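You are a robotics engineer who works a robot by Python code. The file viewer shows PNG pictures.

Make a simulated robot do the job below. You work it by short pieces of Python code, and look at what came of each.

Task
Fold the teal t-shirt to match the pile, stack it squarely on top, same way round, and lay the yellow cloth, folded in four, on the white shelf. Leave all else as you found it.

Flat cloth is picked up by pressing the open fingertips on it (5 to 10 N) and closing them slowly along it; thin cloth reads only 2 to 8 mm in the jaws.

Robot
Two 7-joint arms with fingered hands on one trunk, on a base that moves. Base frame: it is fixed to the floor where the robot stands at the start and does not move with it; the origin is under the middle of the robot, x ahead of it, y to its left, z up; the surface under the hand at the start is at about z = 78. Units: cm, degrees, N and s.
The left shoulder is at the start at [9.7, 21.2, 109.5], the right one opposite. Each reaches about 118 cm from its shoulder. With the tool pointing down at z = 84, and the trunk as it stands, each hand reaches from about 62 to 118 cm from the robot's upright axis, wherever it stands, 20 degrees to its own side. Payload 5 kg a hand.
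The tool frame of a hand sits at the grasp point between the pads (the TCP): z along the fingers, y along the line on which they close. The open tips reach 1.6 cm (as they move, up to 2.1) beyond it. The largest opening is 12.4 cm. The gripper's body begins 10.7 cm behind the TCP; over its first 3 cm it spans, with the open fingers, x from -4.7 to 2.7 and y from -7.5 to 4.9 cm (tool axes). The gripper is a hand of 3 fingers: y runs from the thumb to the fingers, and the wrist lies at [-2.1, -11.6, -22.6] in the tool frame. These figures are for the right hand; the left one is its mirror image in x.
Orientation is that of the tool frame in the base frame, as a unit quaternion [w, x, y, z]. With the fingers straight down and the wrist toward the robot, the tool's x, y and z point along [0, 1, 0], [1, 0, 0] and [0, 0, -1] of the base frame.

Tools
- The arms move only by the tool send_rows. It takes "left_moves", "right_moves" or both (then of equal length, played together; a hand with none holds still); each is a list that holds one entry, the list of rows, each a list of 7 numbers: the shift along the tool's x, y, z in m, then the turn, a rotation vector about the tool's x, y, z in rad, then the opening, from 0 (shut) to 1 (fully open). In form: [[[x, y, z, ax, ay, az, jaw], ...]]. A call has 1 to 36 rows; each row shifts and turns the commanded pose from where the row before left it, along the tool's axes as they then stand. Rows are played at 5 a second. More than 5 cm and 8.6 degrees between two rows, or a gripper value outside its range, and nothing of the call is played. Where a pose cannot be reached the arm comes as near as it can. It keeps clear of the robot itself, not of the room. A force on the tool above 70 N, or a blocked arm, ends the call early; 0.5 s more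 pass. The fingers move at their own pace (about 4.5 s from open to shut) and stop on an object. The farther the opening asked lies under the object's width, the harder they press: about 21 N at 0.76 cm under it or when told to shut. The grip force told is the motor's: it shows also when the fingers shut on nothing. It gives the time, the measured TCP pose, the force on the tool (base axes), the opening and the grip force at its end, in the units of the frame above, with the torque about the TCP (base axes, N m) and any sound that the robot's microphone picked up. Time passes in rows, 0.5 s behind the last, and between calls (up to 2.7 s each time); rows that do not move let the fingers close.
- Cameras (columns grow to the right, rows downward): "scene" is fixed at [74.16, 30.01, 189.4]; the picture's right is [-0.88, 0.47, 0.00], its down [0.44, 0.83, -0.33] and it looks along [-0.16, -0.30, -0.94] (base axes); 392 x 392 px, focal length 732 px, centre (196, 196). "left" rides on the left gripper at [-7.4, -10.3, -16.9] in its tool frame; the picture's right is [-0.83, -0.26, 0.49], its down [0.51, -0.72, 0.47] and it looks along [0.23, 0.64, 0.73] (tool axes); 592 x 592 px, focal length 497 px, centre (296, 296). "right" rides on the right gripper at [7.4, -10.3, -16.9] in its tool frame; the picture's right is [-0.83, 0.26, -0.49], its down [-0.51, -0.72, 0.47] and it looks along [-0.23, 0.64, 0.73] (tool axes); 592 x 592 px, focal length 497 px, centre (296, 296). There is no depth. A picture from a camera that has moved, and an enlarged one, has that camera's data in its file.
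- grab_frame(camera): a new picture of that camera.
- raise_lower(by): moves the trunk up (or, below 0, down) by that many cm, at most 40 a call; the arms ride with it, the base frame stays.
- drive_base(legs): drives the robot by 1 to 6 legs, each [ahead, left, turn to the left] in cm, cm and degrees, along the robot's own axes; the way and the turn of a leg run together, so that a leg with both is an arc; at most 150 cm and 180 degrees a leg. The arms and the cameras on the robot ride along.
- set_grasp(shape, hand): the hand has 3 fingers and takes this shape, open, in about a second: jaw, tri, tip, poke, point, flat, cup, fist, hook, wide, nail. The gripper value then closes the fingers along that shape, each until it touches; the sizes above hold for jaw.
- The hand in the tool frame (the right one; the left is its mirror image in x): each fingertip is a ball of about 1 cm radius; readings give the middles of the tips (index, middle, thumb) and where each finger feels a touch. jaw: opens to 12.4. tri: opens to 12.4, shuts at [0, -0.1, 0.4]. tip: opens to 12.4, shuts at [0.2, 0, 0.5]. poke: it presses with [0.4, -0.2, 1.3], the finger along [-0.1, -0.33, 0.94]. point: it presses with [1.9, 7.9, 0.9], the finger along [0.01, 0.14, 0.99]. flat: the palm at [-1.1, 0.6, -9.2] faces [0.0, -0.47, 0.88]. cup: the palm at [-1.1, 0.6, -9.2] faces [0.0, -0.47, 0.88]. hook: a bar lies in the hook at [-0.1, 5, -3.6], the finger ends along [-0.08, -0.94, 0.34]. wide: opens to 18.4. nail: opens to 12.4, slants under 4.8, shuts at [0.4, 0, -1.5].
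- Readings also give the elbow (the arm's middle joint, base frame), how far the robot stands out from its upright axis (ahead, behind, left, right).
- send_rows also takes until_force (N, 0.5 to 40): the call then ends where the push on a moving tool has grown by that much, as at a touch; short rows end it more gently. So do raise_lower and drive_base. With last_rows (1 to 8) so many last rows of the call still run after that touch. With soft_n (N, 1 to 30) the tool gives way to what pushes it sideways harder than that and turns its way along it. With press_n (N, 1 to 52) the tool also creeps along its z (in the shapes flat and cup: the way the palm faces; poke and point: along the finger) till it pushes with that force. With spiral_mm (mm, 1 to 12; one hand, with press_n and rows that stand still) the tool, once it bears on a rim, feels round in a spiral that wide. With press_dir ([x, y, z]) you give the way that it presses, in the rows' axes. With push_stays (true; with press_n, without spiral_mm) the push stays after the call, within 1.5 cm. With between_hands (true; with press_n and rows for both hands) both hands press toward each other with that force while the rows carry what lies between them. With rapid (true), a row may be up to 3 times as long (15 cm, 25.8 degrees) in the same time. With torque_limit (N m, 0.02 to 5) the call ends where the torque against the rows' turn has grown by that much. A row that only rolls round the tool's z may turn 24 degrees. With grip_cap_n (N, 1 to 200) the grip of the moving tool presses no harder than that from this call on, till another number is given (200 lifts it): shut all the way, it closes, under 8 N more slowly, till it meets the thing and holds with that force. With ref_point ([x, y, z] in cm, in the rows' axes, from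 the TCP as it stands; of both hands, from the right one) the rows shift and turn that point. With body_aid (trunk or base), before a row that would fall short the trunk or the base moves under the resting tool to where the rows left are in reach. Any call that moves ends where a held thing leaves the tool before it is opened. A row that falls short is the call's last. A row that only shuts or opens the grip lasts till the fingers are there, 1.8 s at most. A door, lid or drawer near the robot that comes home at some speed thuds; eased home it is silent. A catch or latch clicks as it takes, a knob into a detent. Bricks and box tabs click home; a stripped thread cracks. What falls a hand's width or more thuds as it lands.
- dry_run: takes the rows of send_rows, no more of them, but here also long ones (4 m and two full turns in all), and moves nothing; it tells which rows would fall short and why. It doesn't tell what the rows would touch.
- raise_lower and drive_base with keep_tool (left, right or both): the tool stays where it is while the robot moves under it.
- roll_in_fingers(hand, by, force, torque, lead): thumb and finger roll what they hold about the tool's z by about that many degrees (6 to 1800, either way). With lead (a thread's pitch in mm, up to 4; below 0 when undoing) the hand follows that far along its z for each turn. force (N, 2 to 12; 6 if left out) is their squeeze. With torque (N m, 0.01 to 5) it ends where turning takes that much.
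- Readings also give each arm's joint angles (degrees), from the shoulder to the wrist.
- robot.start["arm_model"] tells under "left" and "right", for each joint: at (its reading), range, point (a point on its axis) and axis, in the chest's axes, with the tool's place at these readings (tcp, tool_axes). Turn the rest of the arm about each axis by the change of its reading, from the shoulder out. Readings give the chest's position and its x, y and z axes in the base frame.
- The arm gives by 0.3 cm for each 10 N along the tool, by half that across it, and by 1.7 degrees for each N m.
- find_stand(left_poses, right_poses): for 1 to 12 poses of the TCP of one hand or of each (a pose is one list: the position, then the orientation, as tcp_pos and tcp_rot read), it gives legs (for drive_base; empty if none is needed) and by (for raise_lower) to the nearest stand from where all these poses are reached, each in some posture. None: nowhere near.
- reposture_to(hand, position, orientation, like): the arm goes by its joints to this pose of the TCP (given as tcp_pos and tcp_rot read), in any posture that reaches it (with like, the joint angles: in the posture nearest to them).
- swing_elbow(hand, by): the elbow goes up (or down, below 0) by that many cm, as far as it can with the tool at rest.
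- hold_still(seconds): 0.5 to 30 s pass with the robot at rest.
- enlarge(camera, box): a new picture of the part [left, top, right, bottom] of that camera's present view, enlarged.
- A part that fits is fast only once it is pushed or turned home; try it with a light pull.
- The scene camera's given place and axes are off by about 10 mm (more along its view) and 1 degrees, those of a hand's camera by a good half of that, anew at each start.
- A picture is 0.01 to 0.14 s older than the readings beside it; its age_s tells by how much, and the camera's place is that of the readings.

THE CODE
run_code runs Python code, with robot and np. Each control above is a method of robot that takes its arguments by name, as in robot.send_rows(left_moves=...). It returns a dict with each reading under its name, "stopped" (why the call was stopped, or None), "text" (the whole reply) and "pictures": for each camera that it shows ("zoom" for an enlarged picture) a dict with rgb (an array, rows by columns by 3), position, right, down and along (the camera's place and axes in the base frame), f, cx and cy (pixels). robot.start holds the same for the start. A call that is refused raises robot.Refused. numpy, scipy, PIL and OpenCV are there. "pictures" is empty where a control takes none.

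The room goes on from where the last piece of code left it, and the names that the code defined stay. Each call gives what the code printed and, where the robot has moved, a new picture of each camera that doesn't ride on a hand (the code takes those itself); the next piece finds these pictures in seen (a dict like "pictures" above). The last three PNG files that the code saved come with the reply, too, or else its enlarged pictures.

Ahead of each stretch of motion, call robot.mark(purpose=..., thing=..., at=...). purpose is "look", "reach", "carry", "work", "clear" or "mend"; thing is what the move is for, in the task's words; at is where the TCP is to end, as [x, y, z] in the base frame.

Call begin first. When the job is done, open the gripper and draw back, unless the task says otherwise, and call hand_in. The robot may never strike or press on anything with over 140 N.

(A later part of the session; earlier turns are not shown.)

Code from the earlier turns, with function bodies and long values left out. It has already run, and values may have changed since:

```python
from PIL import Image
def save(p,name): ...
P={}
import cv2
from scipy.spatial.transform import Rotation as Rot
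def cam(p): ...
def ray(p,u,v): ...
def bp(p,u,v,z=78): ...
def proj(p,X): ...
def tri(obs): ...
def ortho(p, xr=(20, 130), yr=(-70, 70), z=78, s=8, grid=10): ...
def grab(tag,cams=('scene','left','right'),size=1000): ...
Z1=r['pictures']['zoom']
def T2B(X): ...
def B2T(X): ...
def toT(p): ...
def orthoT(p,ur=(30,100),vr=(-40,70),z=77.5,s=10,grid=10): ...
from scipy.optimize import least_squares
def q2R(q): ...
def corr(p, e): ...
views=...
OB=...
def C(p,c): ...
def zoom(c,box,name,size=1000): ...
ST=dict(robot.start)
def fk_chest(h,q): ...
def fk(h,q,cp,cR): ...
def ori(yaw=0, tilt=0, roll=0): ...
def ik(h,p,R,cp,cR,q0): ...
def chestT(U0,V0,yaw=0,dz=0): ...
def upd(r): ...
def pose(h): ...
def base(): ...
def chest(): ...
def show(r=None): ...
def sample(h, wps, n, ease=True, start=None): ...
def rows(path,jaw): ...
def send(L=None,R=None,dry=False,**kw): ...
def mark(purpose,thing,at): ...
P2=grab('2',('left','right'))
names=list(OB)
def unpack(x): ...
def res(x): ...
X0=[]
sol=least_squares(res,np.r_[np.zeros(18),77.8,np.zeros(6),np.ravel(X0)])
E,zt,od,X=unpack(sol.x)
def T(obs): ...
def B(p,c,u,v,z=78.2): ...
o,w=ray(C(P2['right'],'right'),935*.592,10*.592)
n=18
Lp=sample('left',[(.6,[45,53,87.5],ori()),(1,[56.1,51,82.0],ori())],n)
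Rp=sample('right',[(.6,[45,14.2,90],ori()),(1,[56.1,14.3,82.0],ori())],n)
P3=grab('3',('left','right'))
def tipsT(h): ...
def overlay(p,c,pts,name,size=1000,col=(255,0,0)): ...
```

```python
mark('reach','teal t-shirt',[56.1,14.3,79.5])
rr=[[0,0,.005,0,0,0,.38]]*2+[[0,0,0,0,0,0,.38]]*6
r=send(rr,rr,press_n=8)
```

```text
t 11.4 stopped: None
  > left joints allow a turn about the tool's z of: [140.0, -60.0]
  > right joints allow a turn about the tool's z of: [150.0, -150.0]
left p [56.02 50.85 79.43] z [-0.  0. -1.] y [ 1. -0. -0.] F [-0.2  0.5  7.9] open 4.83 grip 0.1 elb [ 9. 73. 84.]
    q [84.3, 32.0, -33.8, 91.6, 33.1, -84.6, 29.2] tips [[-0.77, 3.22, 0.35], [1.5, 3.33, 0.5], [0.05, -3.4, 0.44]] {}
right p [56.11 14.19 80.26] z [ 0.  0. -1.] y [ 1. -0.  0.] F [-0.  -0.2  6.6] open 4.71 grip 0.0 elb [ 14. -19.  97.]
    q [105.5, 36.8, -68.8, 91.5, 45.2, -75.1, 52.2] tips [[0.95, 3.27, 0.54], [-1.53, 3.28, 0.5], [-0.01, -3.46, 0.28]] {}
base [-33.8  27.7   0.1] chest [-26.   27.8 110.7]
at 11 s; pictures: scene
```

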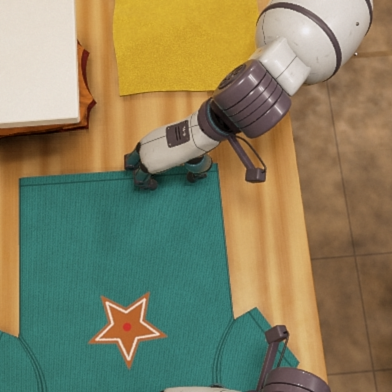

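```python
print(r['text'])
P4=grab('4',('left','right'))
```

```text
t: 11.4
left_tcp_pos: [71.17, 25.67, 79.43]
left_tcp_rot: [-0.002, 0.831, 0.556, 0.001]
left_contact_force: [0.0, 0.5, 7.9]
left_mean force: [-0.02, 0.29, 4.13]
left_torque: [0.08, 0.18, -0.01]
left_opening: 4.83
left_grasp_force: 0.1
left_shape: jaw
left_fingertips: [[-0.77, 3.22, 0.35], [1.5, 3.33, 0.5], [0.05, -3.4, 0.44]]
left_joint angles: [84.3, 32.0, -33.8, 91.6, 33.1, -84.6, 29.2]
left_elbow: [35.99, 63.7, 84.3]
right_tcp_pos: [57.28, -8.26, 80.26]
right_tcp_rot: [0.001, 0.832, 0.555, 0.002]
right_contact_force: [-0.1, -0.2, 6.6]
right_mean force: [-0.32, -0.3, 5.96]
right_torque: [-0.1, -0.12, -0.05]
right_opening: 4.71
right_grasp_force: 0.0
right_shape: jaw
right_fingertips: [[0.95, 3.27, 0.54], [-1.53, 3.28, 0.5], [-0.01, -3.46, 0.28]]
right_joint angles: [105.5, 36.8, -68.8, 91.5, 45.2, -75.1, 52.2]
right_elbow: [5.5, -23.3, 96.78]
left joints allow a turn about the tool's z of: [140.0, -60.0]
right joints allow a turn about the tool's z of: [150.0, -150.0]
trunk travel left (down, up): [-28.4, 28.0]
robot x, y, heading: [-20.7, 38.5, -22.3]
stands out: [98.0, 30.0, 54.0, 57.0]
chest position: [-13.47, 35.62, 110.74]
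chest axes: [[0.751, -0.3111, -0.5824], [0.3828, 0.9238, 0.0001], [0.538, -0.223, 0.8129]]
at 11 s; pictures: left_4.png, right_4.png
```

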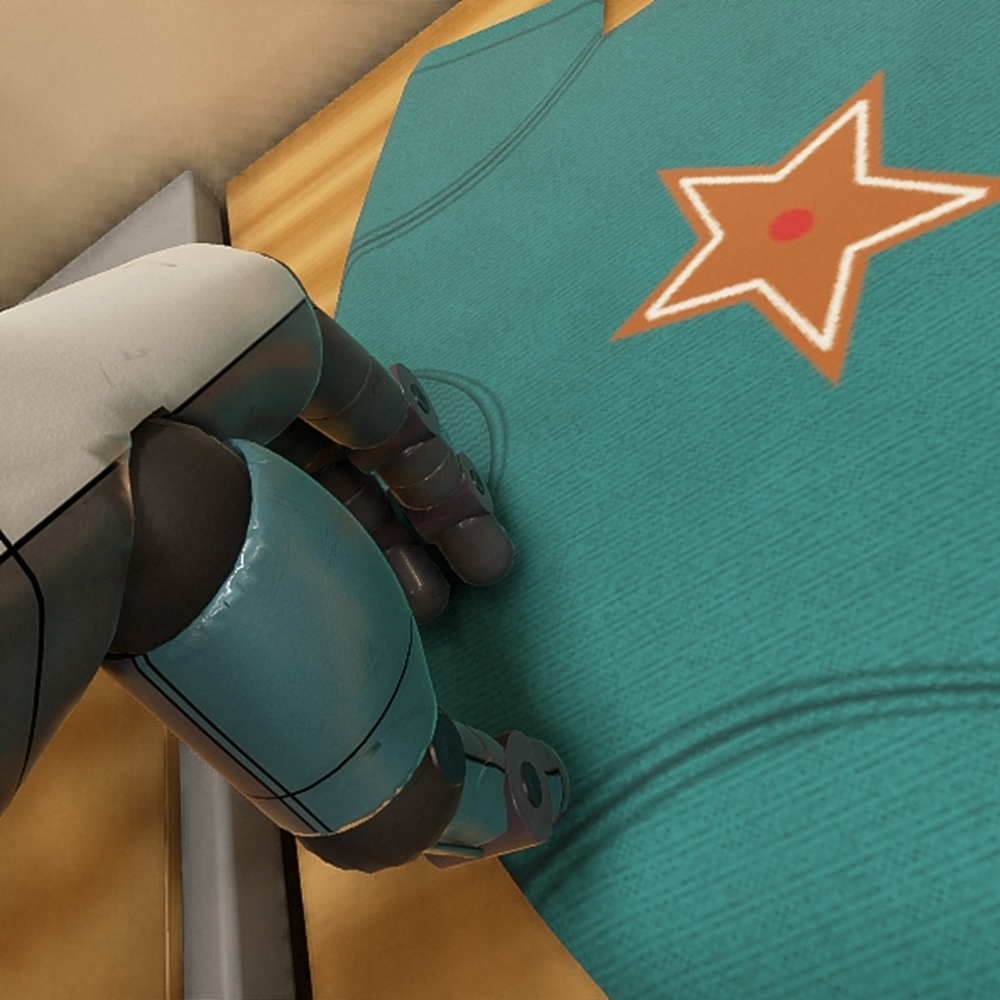

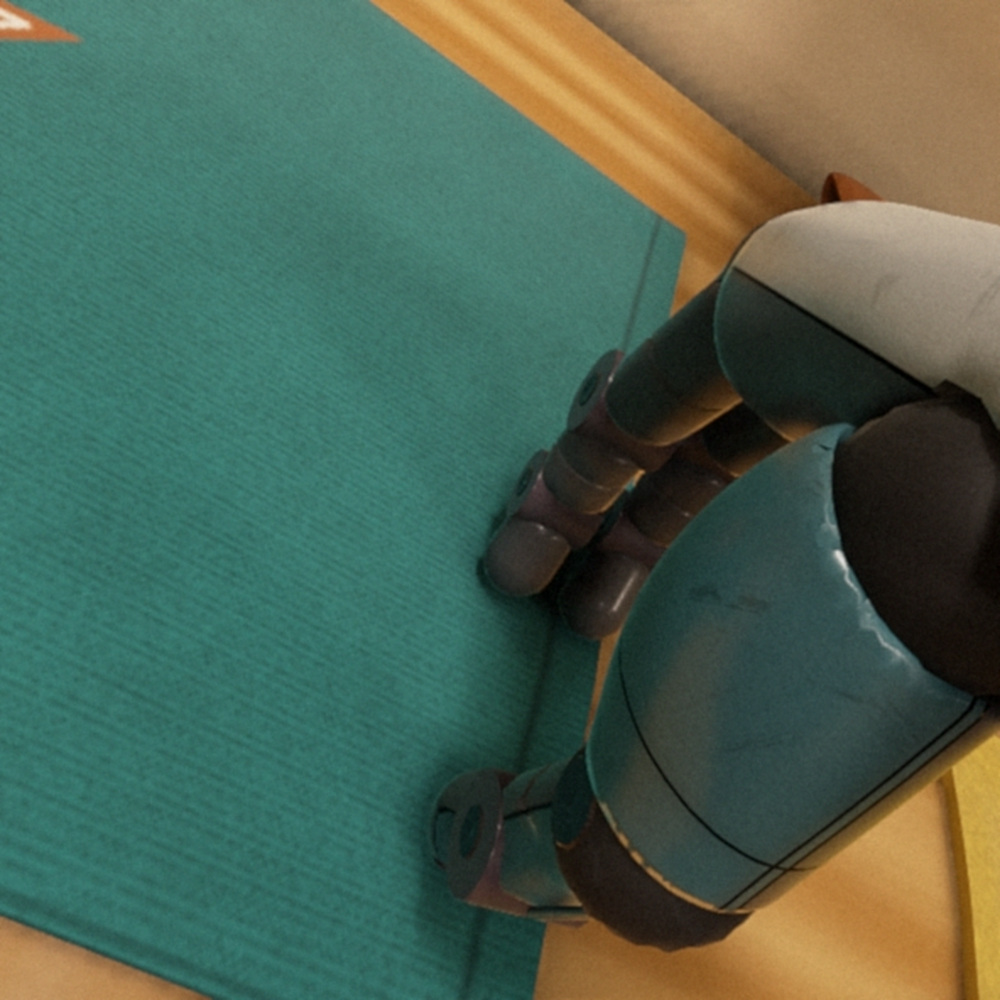

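```python
mark('work','teal t-shirt',[56.1,14.3,80])
rr=[[0,0,0,0,0,0,float(j)] for j in [.38]+list(np.linspace(.38,0,13)[1:])+[0,0]]
r=send(rr,rr,press_n=8)
print(r['text'])
P5=grab('5',('left','right'))
```

```text
t 16.3 stopped: None
  > left joints allow a turn about the tool's z of: [140.0, -60.0]
  > right joints allow a turn about the tool's z of: [150.0, -150.0]
left p [56.08 50.85 79.31] z [ 0.01 -0.   -1.  ] y [ 1.   -0.    0.01] F [ 0.9 -0.6  8.9] open 0.93 grip 21.0 elb [ 9. 73. 84.]
    q [84.0, 32.1, -33.7, 91.8, 32.8, -83.9, 29.3] tips [[-0.76, 1.27, 0.35], [1.49, 1.14, 0.33], [-0.17, -0.85, 0.16]] {}
right p [56.13 14.26 80.14] z [ 0.01  0.01 -1.  ] y [ 1.   -0.    0.01] F [1.  1.5 8.9] open 0.78 grip 21.2 elb [ 14. -19.  97.]
    q [105.2, 36.9, -68.6, 91.6, 44.9, -74.7, 52.3] tips [[0.76, 1.37, 0.43], [-1.57, 1.12, 0.36], [0.05, -0.61, 0.07]] {}
base [-33.8  27.7   0.1] chest [-26.   27.8 110.7]
t: 16.3
left_tcp_pos: [71.23, 25.64, 79.31]
left_tcp_rot: [0.003, 0.832, 0.555, 0.002]
left_contact_force: [0.6, -0.9, 8.9]
left_mean force: [0.58, -0.47, 7.77]
left_torque: [-0.12, -0.09, -0.01]
left_opening: 0.93
left_grasp_force: 21.0
left_shape: jaw
left_fingertips: [[-0.76, 1.27, 0.35], [1.49, 1.14, 0.33], [-0.17, -0.85, 0.16]]
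left_joint angles: [84.0, 32.1, -33.7, 91.8, 32.8, -83.9, 29.3]
left_elbow: [35.9, 63.8, 84.11]
right_tcp_pos: [57.33, -8.21, 80.14]
right_tcp_rot: [0.002, 0.832, 0.555, 0.005]
right_contact_force: [1.5, 1.0, 8.9]
right_mean force: [0.75, -0.11, 7.81]
right_torque: [0.0, -0.1, -0.01]
right_opening: 0.78
right_grasp_force: 21.2
right_shape: jaw
right_fingertips: [[0.76, 1.37, 0.43], [-1.57, 1.12, 0.36], [0.05, -0.61, 0.07]]
right_joint angles: [105.2, 36.9, -68.6, 91.6, 44.9, -74.7, 52.3]
right_elbow: [5.4, -23.29, 96.7]
left joints allow a turn about the tool's z of: [140.0, -60.0]
right joints allow a turn about the tool's z of: [150.0, -150.0]
trunk travel left (down, up): [-28.4, 28.0]
robot x, y, heading: [-20.7, 38.5, -22.3]
stands out: [97.0, 30.0, 54.0, 57.0]
chest position: [-13.48, 35.62, 110.74]
chest axes: [[0.7511, -0.3111, -0.5823], [0.3828, 0.9238, 0.0002], [0.5379, -0.223, 0.813]]
at 17 s; pictures: scene, left_5.png, right_5.png
```

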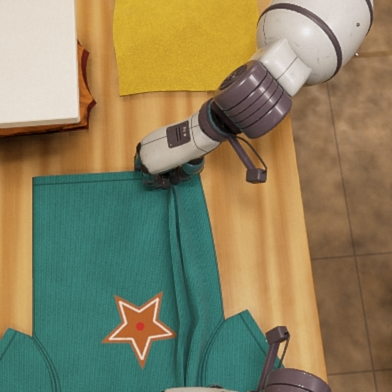

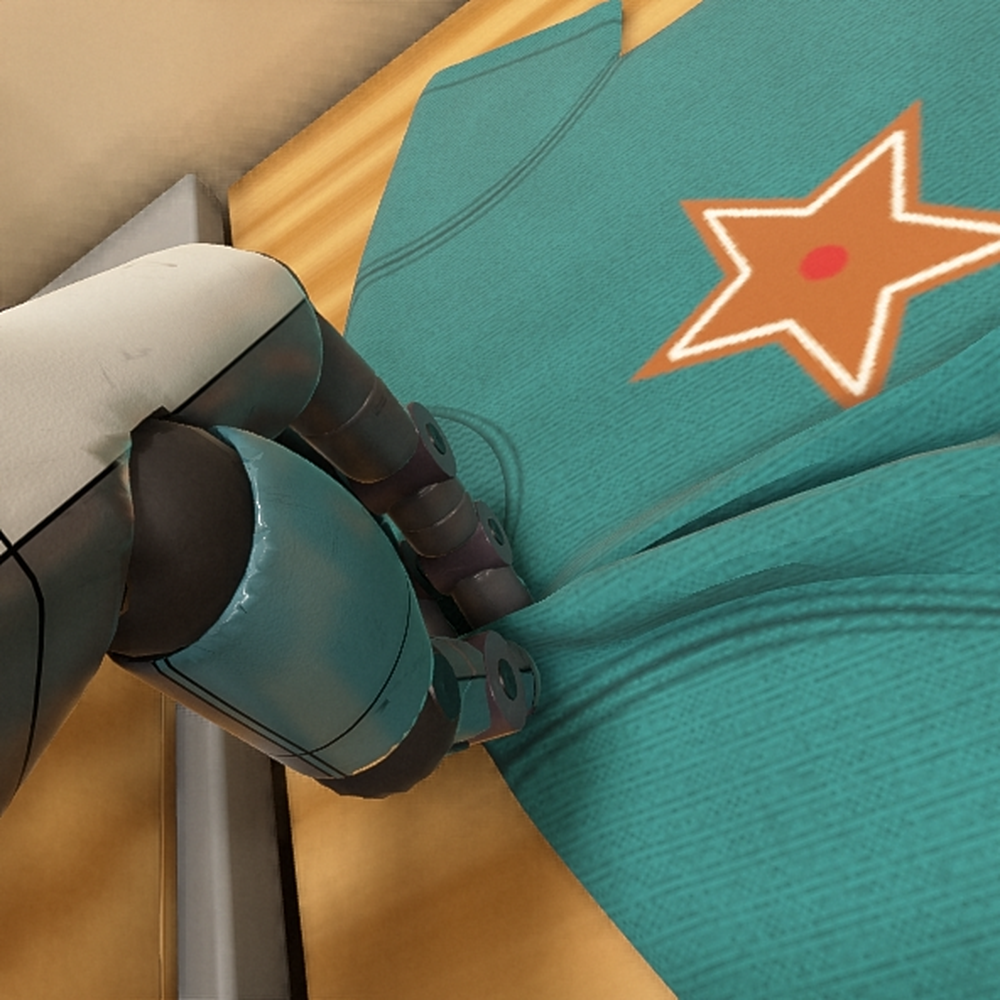

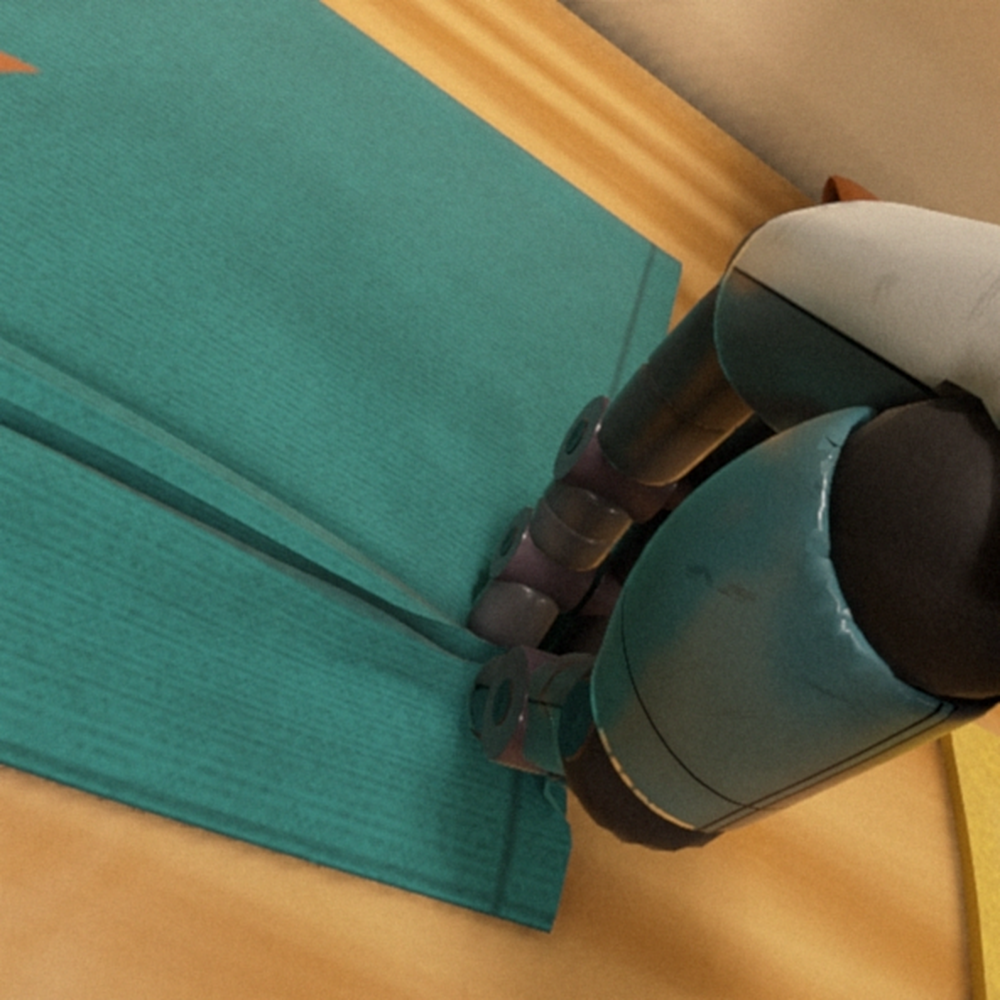

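```python
mark('work','teal t-shirt',[50,14.1,95])
n=10
Lp=sample('left',[(.35,[55.5,50.9,84.5],ori(0,2)),(1,[50,51.1,94],ori(0,12))],n)
Rp=sample('right',[(.35,[55.5,14.2,85.3],ori(0,2)),(1,[50,14.1,94.8],ori(0,12))],n)
r=send(rows(Lp,0),rows(Rp,0))
P6=grab('6')
```

```text
t 19.0 stopped: None
  > left joints allow a turn about the tool's z of: [210.0, -40.0]
  > right joints allow a turn about the tool's z of: [110.0, -220.0]
left p [50.14 51.13 93.52] z [ 0.21 -0.   -0.98] y [0.98 0.   0.21] F [-0.2 -0.4  0. ] open 0.6 grip 21.0 elb [ 8. 77. 87.]
    q [85.3, 37.6, -28.6, 110.1, 32.7, -90.7, 34.7] tips [[-0.91, 1.25, 0.46], [1.54, 1.05, 0.38], [-0.17, -0.85, 0.16]] {}
right p [50.04 14.11 94.31] z [ 0.2  -0.01 -0.98] y [0.98 0.   0.2 ] F [-0.3  0.9 -0.2] open 0.45 grip 21.1 elb [ 12. -24. 101.]
    q [110.7, 43.5, -65.1, 109.8, 41.8, -82.6, 58.8] tips [[0.91, 1.18, 0.49], [-1.66, 0.93, 0.38], [0.09, -0.6, 0.2]] {}
base [-33.8  27.7   0.1] chest [-25.9  27.8 110.7]
at 20 s; pictures: scene, scene_6.png, left_6.png, right_6.png
```

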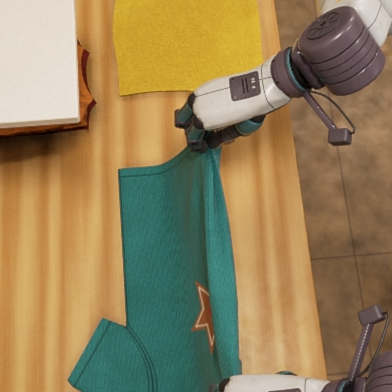

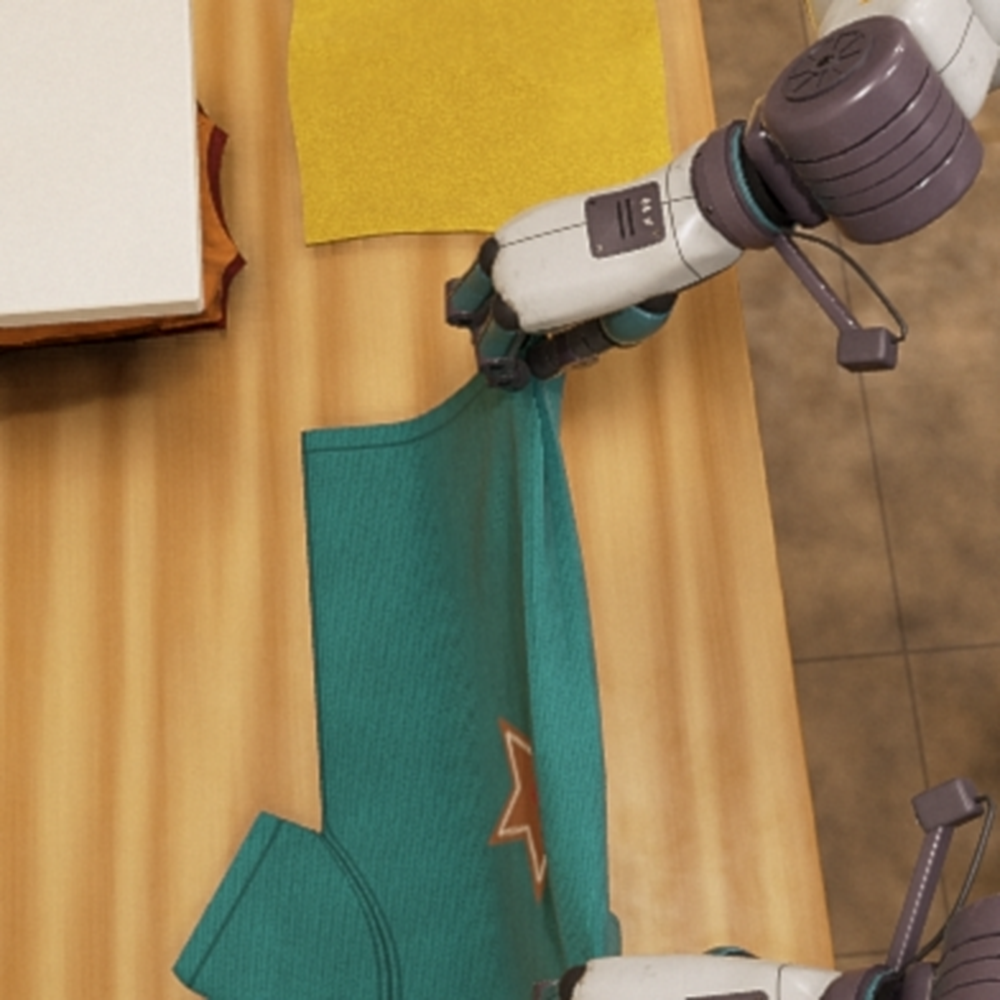

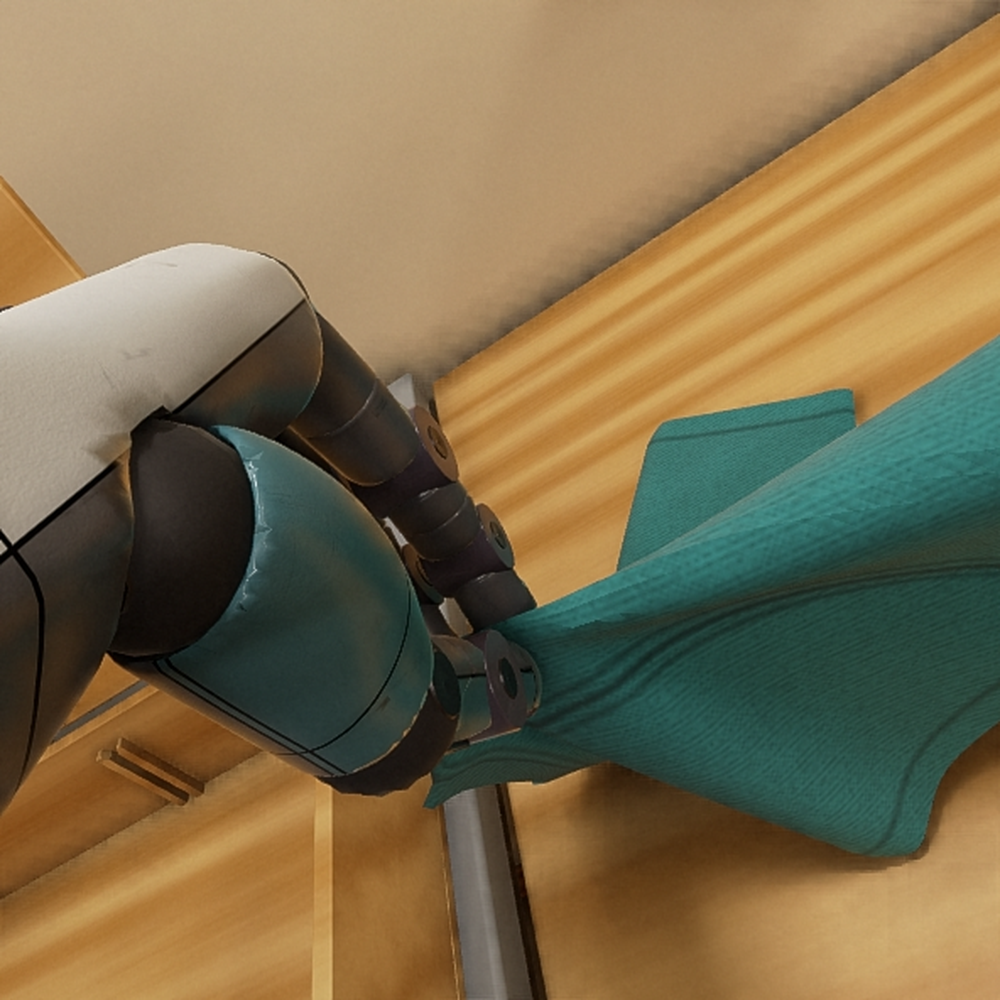

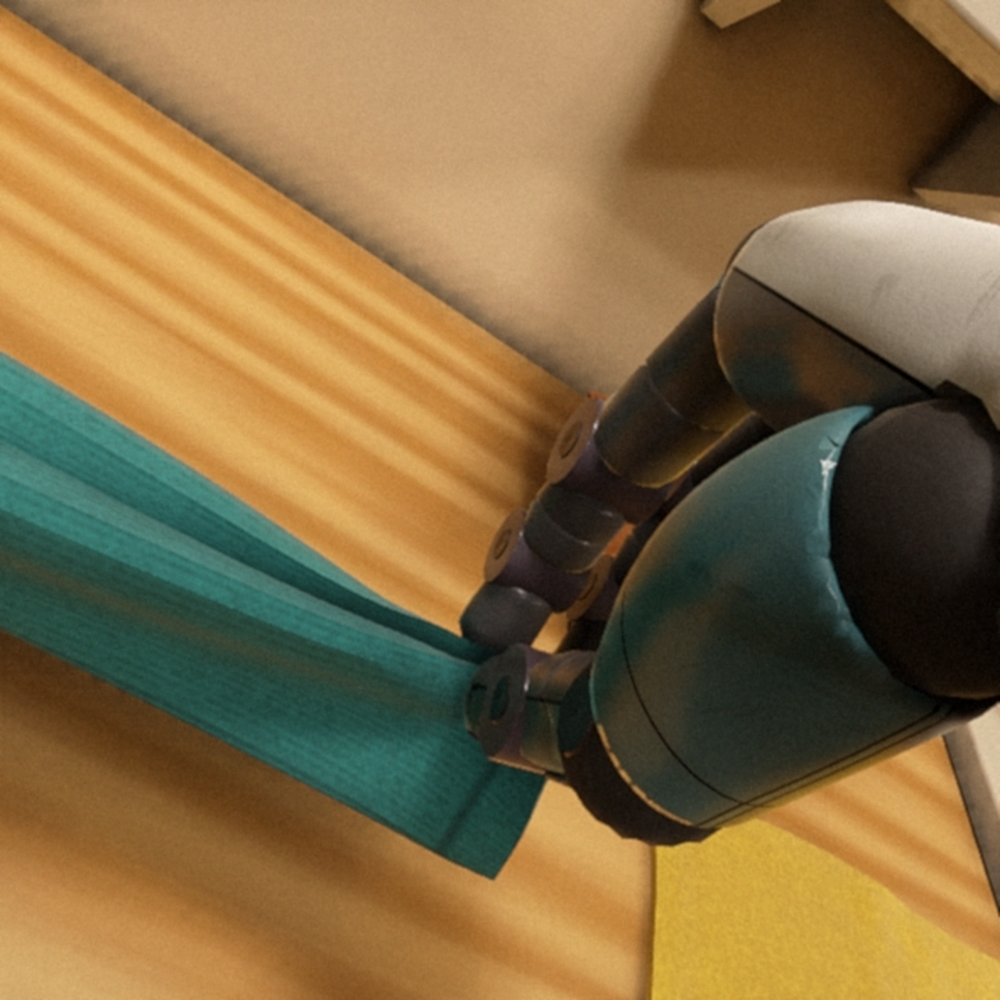

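```python
mark('work','teal t-shirt',[31,14,113])
n=14
Lp=sample('left',[(.5,[42,51.1,107],ori(0,24)),(1,[31.5,51.1,112],ori(0,34))],n)
Rp=sample('right',[(.5,[42,14.0,107.8],ori(0,24)),(1,[31.5,14.0,112.8],ori(0,34))],n)
Lr,Rr=rows(Lp,0),rows(Rp,0)
d=send(Lr,Rr,dry=True)
if 'every row is in reach' in d['text']:
    r=send(Lr,Rr); P7=grab('7')
```

```text
DRY: every row is in reach
left fingertips at the last pose, as now bent (base frame): [[49.6, 33.9, 112.3], [50.2, 36.2, 112.3], [48.1, 35.2, 111.4]]
right fingertips at the last pose, as now bent (base frame): [[36.1, 1.2, 113.0], [34.8, -0.9, 113.0], [34.3, 1.2, 112.3]]
t 23.2 stopped: None
  > left joints allow a turn about the tool's z of: [240.0, -20.0]
  > right joints allow a turn about the tool's z of: [80.0, -250.0]
left p [ 31.55  51.11 112.  ] z [ 0.56  0.01 -0.83] y [ 0.83 -0.    0.56] F [-0.1 -0.2  0. ] open 0.57 grip 21.1 elb [ 5. 82. 91.]
    q [87.9, 45.2, -16.3, 142.0, 34.5, -103.0, 44.0] tips [[-0.91, 1.25, 0.46], [1.64, 0.83, 0.26], [-0.17, -0.85, 0.16]] {}
right p [ 31.62  13.96 112.82] z [ 0.56  0.   -0.83] y [0.83 0.   0.56] F [ 0.   1.  -0.4] open 0.45 grip 21.1 elb [  8. -29. 108.]
    q [119.5, 51.7, -55.8, 141.2, 38.6, -98.5, 70.6] tips [[0.91, 1.18, 0.49], [-1.66, 0.93, 0.38], [0.09, -0.6, 0.2]] {}
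base [-33.8  27.7   0.1] chest [-25.9  27.8 110.7]
at 25 s; pictures: scene, scene_7.png, left_7.png, right_7.png
```

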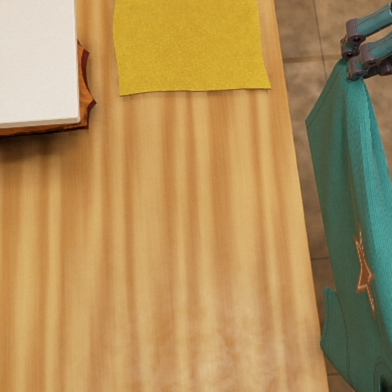

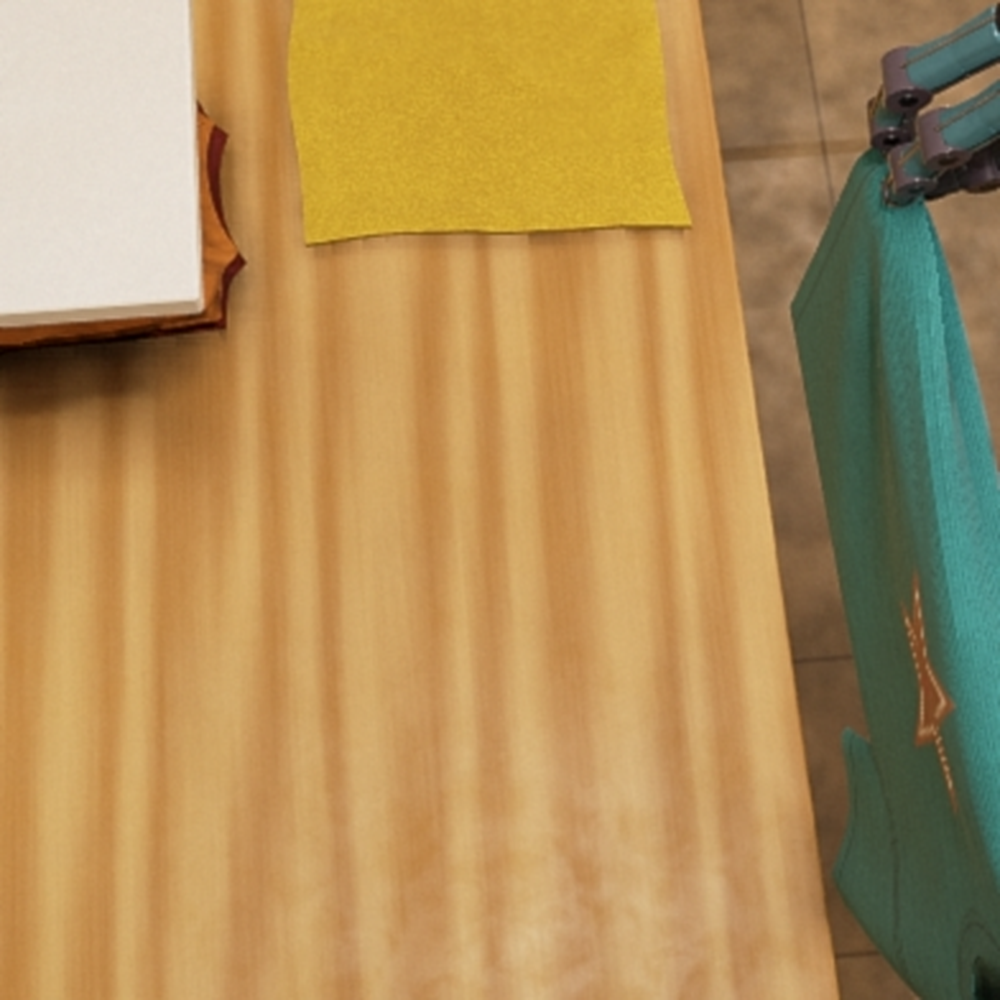

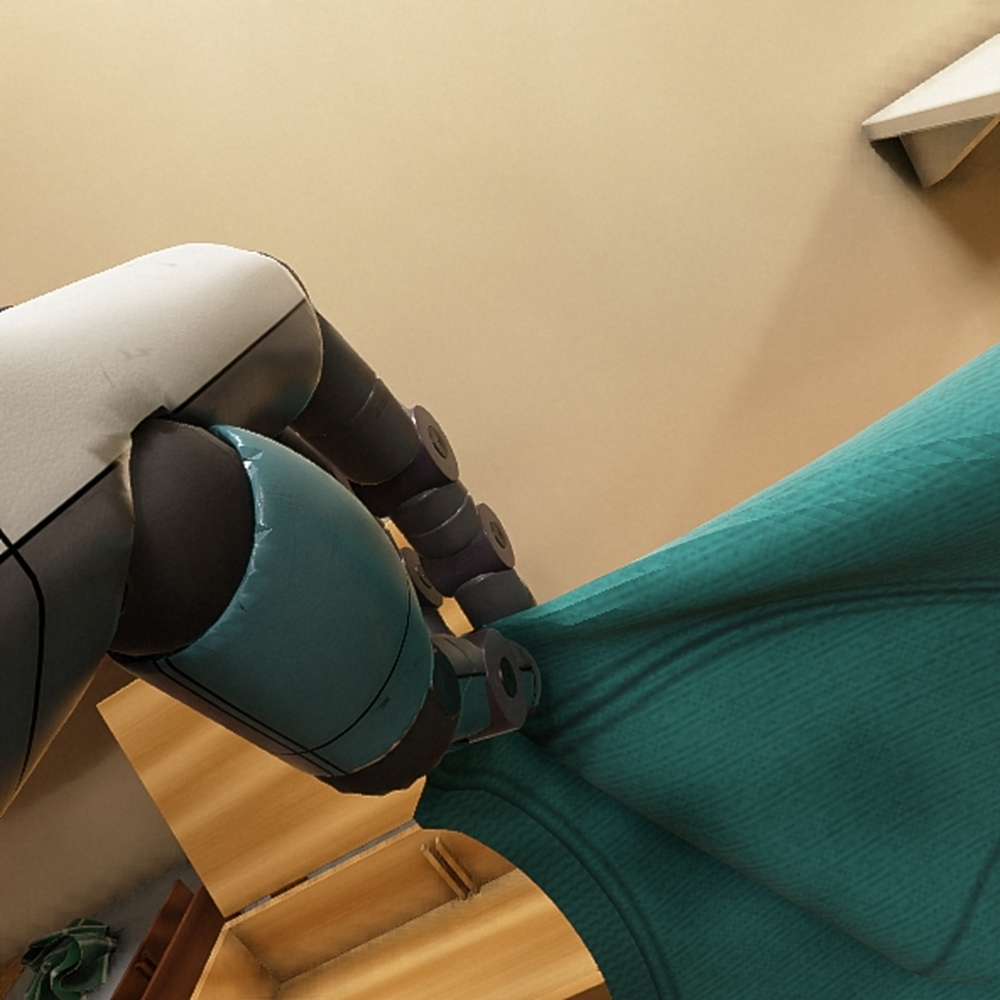

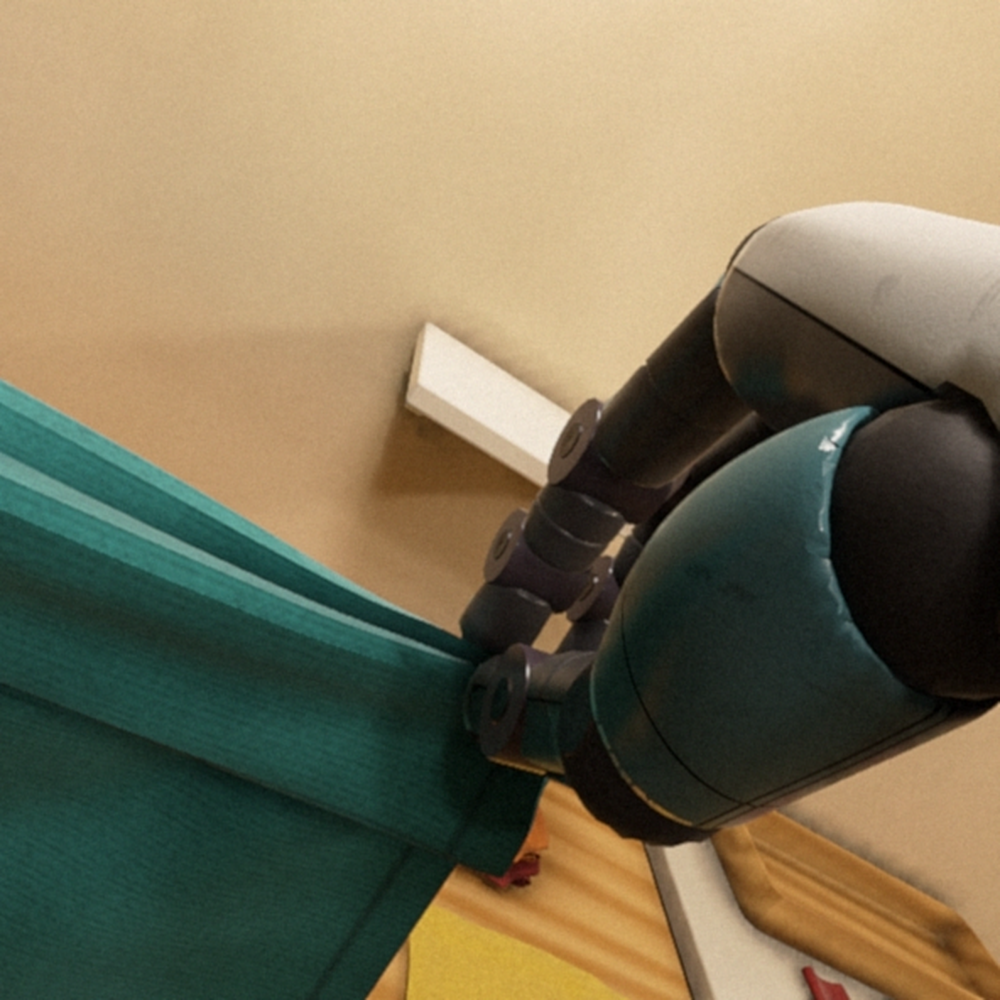

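```python
mark('work','teal t-shirt',[69.5,14,81])
n=26
def wp(V,dz): return [(.22,[39.5,V,103.5+dz],ori(0,27)),(.55,[52,V,92.5+dz],ori(0,16)),(.82,[62.5,V,83.5+dz],ori(0,5)),(1,[69.5,V,80.2+dz],ori(0,0))]
Lr,Rr=rows(sample('left',wp(51.0,0),n),0),rows(sample('right',wp(13.9,.8),n),0)
d=send(Lr,Rr,dry=True)
if 'every row is in reach' in d['text']:
    r=send(Lr,Rr); P8=grab('8')
```

```text
DRY: every row is in reach
left fingertips at the last pose, as now bent (base frame): [[84.4, 19.1, 79.7], [85.0, 21.6, 79.9], [82.7, 20.6, 80.0]]
right fingertips at the last pose, as now bent (base frame): [[71.0, -13.3, 80.5], [69.7, -15.5, 80.7], [69.1, -13.3, 80.8]]
t 30.8 stopped: None
  > left joints allow a turn about the tool's z of: [60.0, -90.0]
  > right joints allow a turn about the tool's z of: [80.0, -70.0]
left p [69.48 50.7  80.17] z [ 0.   -0.01 -1.  ] y [ 1. -0.  0.] F [-0.4 -0.1 -0.1] open 0.54 grip 21.0 elb [17. 65. 90.]
    q [97.0, 21.6, -35.4, 62.3, 32.4, -74.2, 18.5] tips [[-0.87, 1.18, 0.37], [1.64, 0.83, 0.26], [-0.17, -0.85, 0.16]] {}
right p [69.49 13.81 81.01] z [ 0.  0. -1.] y [ 1. -0.  0.] F [-0.6  0.1  1. ] open 0.45 grip 21.0 elb [ 19. -10.  99.]
    q [111.1, 24.5, -68.7, 62.4, 49.3, -66.3, 37.8] tips [[0.91, 1.18, 0.49], [-1.66, 0.93, 0.38], [0.09, -0.6, 0.2]] {}
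base [-33.8  27.7   0.1] chest [-25.9  27.8 110.7]
at 31 s; pictures: scene, scene_8.png, left_8.png, right_8.png
```

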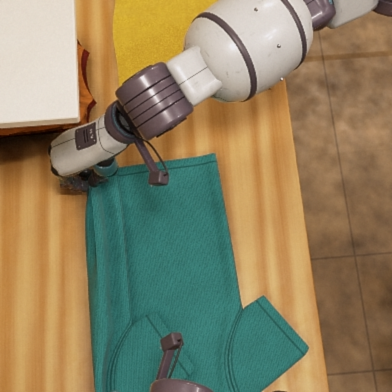

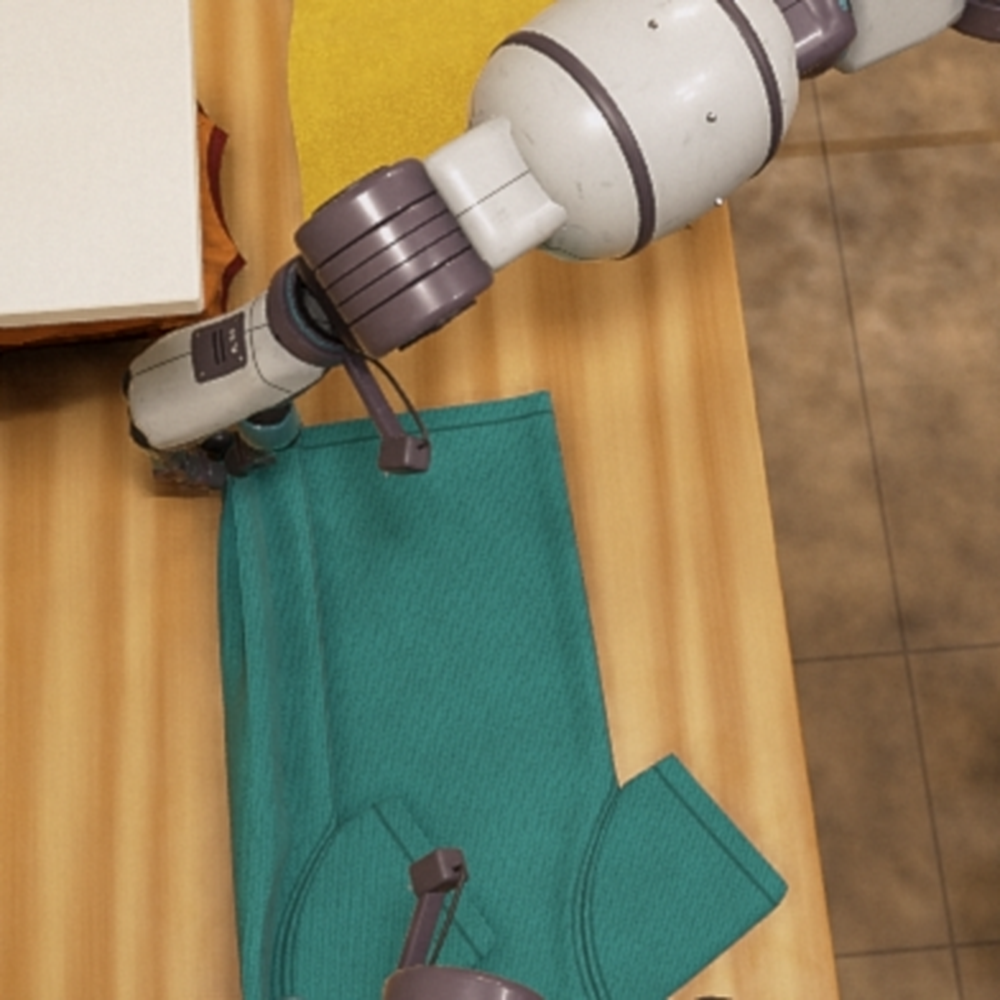

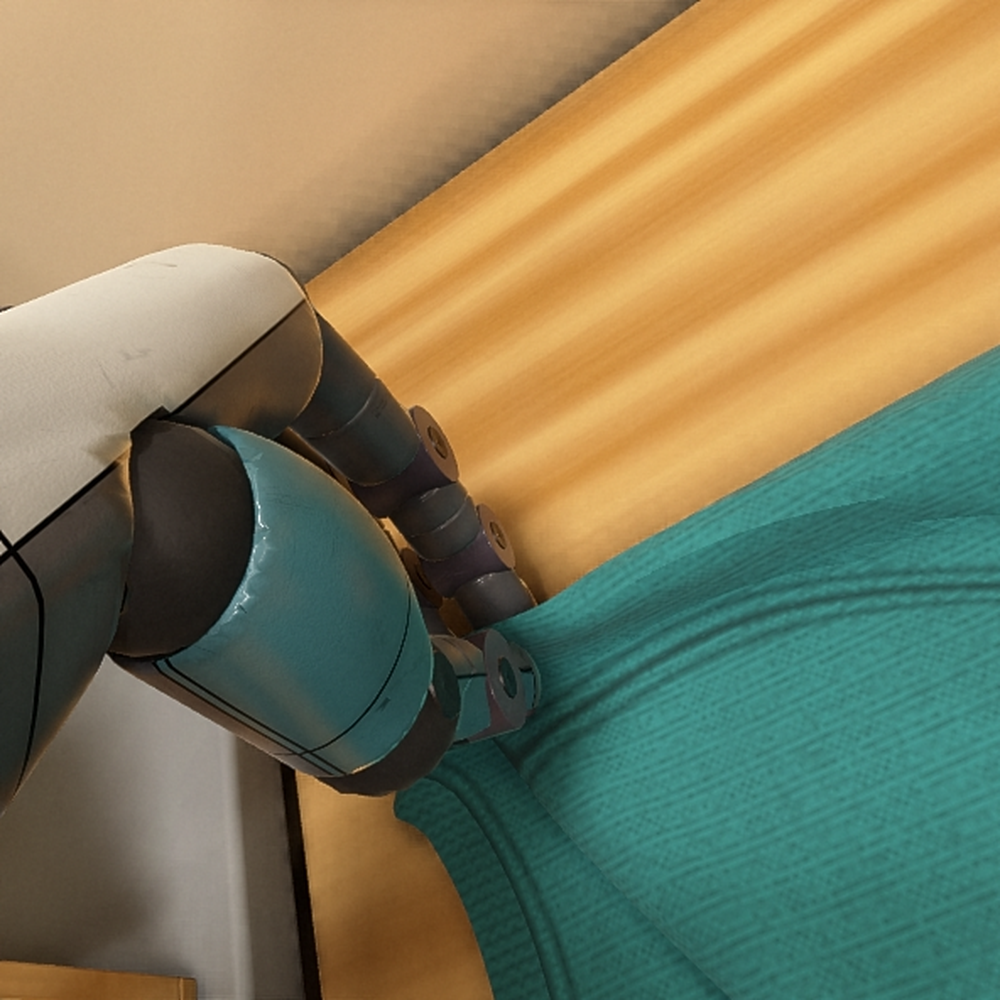

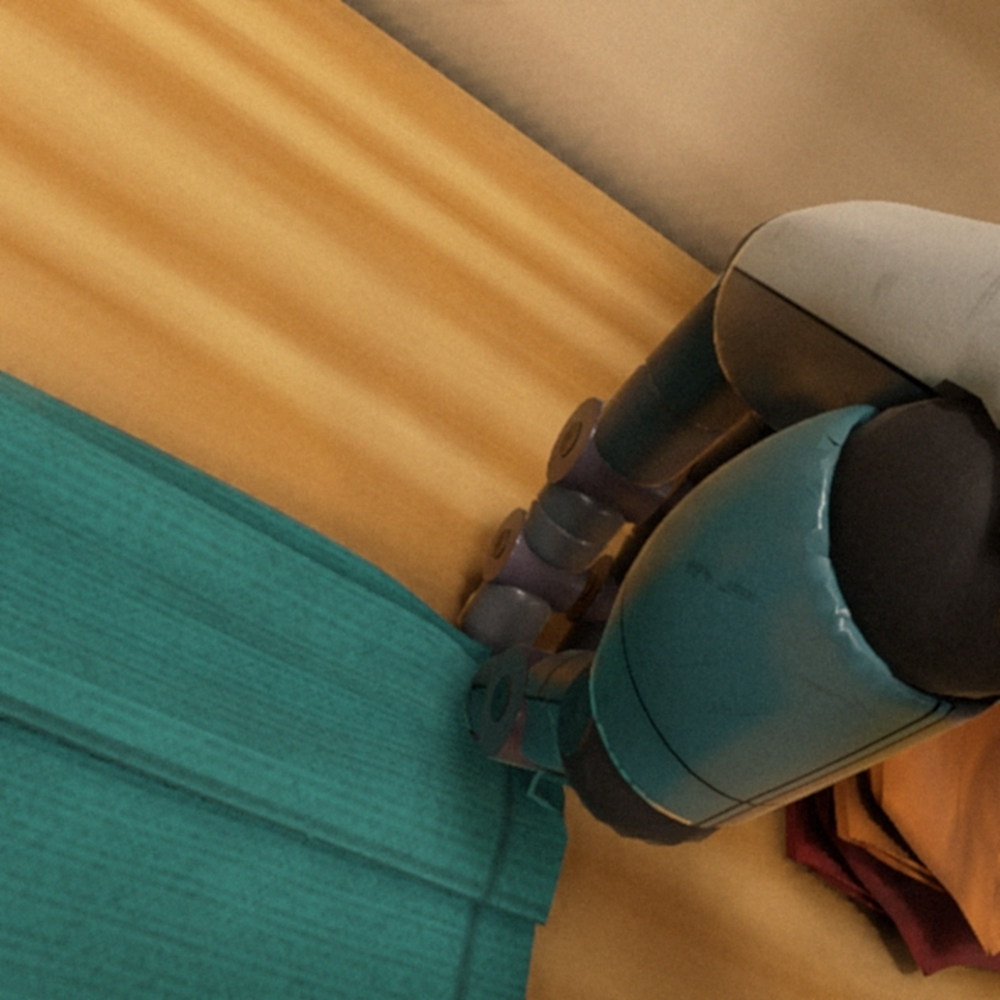

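```python
def ov(p,c,ur=(30,85),vr=(0,62),z=78.3,s=16,grid=5): return ortho(C(p,c),ur,vr,z,s,grid)
mark('clear','teal t-shirt',[71,13.8,81.5])
def rel(h,dU,dz,n=7,j=.33):
    p,R=pose(h); path=sample(h,[(1,p+[dU,0,dz],R)],n,ease=False)
    return path,list(np.linspace(0,j,n+1)[1:])
def chain(h,path,jaws,wps,n,j):
    p2=sample(h,wps,n,start=path[-1]); return path+p2[1:],list(jaws)+list(np.broadcast_to(j,n))
out={}
for h,V,dz in(('left',46,0),('right',13,.8)):
    path,jw=rel(h,1.8,0.3)
    p=path[-1][0]
    path,jw=chain(h,path,jw,[(.35,p+[0,0,4.5],ori()),(1,[53,V,88+dz],ori())],11,.33)
    out[h]=rows(path,jw)
r=send(out['left'],out['right'])
P9=grab('9',('left','right')); P9['scene']=robot.grab_frame(camera='scene')['pictures']['scene']
Image.fromarray(ov(P9['scene'],'scene')).save('o_s.png')
```

```text
t 34.9 stopped: None
  > left joints allow a turn about the tool's z of: [190.0, -40.0]
  > right joints allow a turn about the tool's z of: [140.0, -200.0]
left p [53.02 46.02 88.1 ] z [ 0.01  0.   -1.  ] y [ 1. -0.  0.] F [ 0.1 -0.1  0. ] open 3.9 grip 0.1 elb [12. 71. 87.]
    q [89.3, 29.4, -33.4, 98.5, 33.1, -95.8, 33.2] tips [[-0.77, 3.06, 0.47], [1.63, 3.02, 0.49], [-0.02, -3.09, 0.41]] {}
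right p [53.02 12.99 88.86] z [-0.   -0.01 -1.  ] y [ 1. -0. -0.] F [-0.4  0.3  0.5] open 3.87 grip 0.0 elb [ 14. -22. 101.]
    q [111.0, 40.0, -67.1, 97.8, 50.6, -82.4, 52.5] tips [[0.94, 3.0, 0.56], [-1.6, 3.01, 0.49], [0.04, -3.13, 0.43]] {}
base [-33.8  27.7   0.1] chest [-25.8  27.8 110.6]
at 35 s; pictures: scene, left_9.png, right_9.png, o_s.png
```

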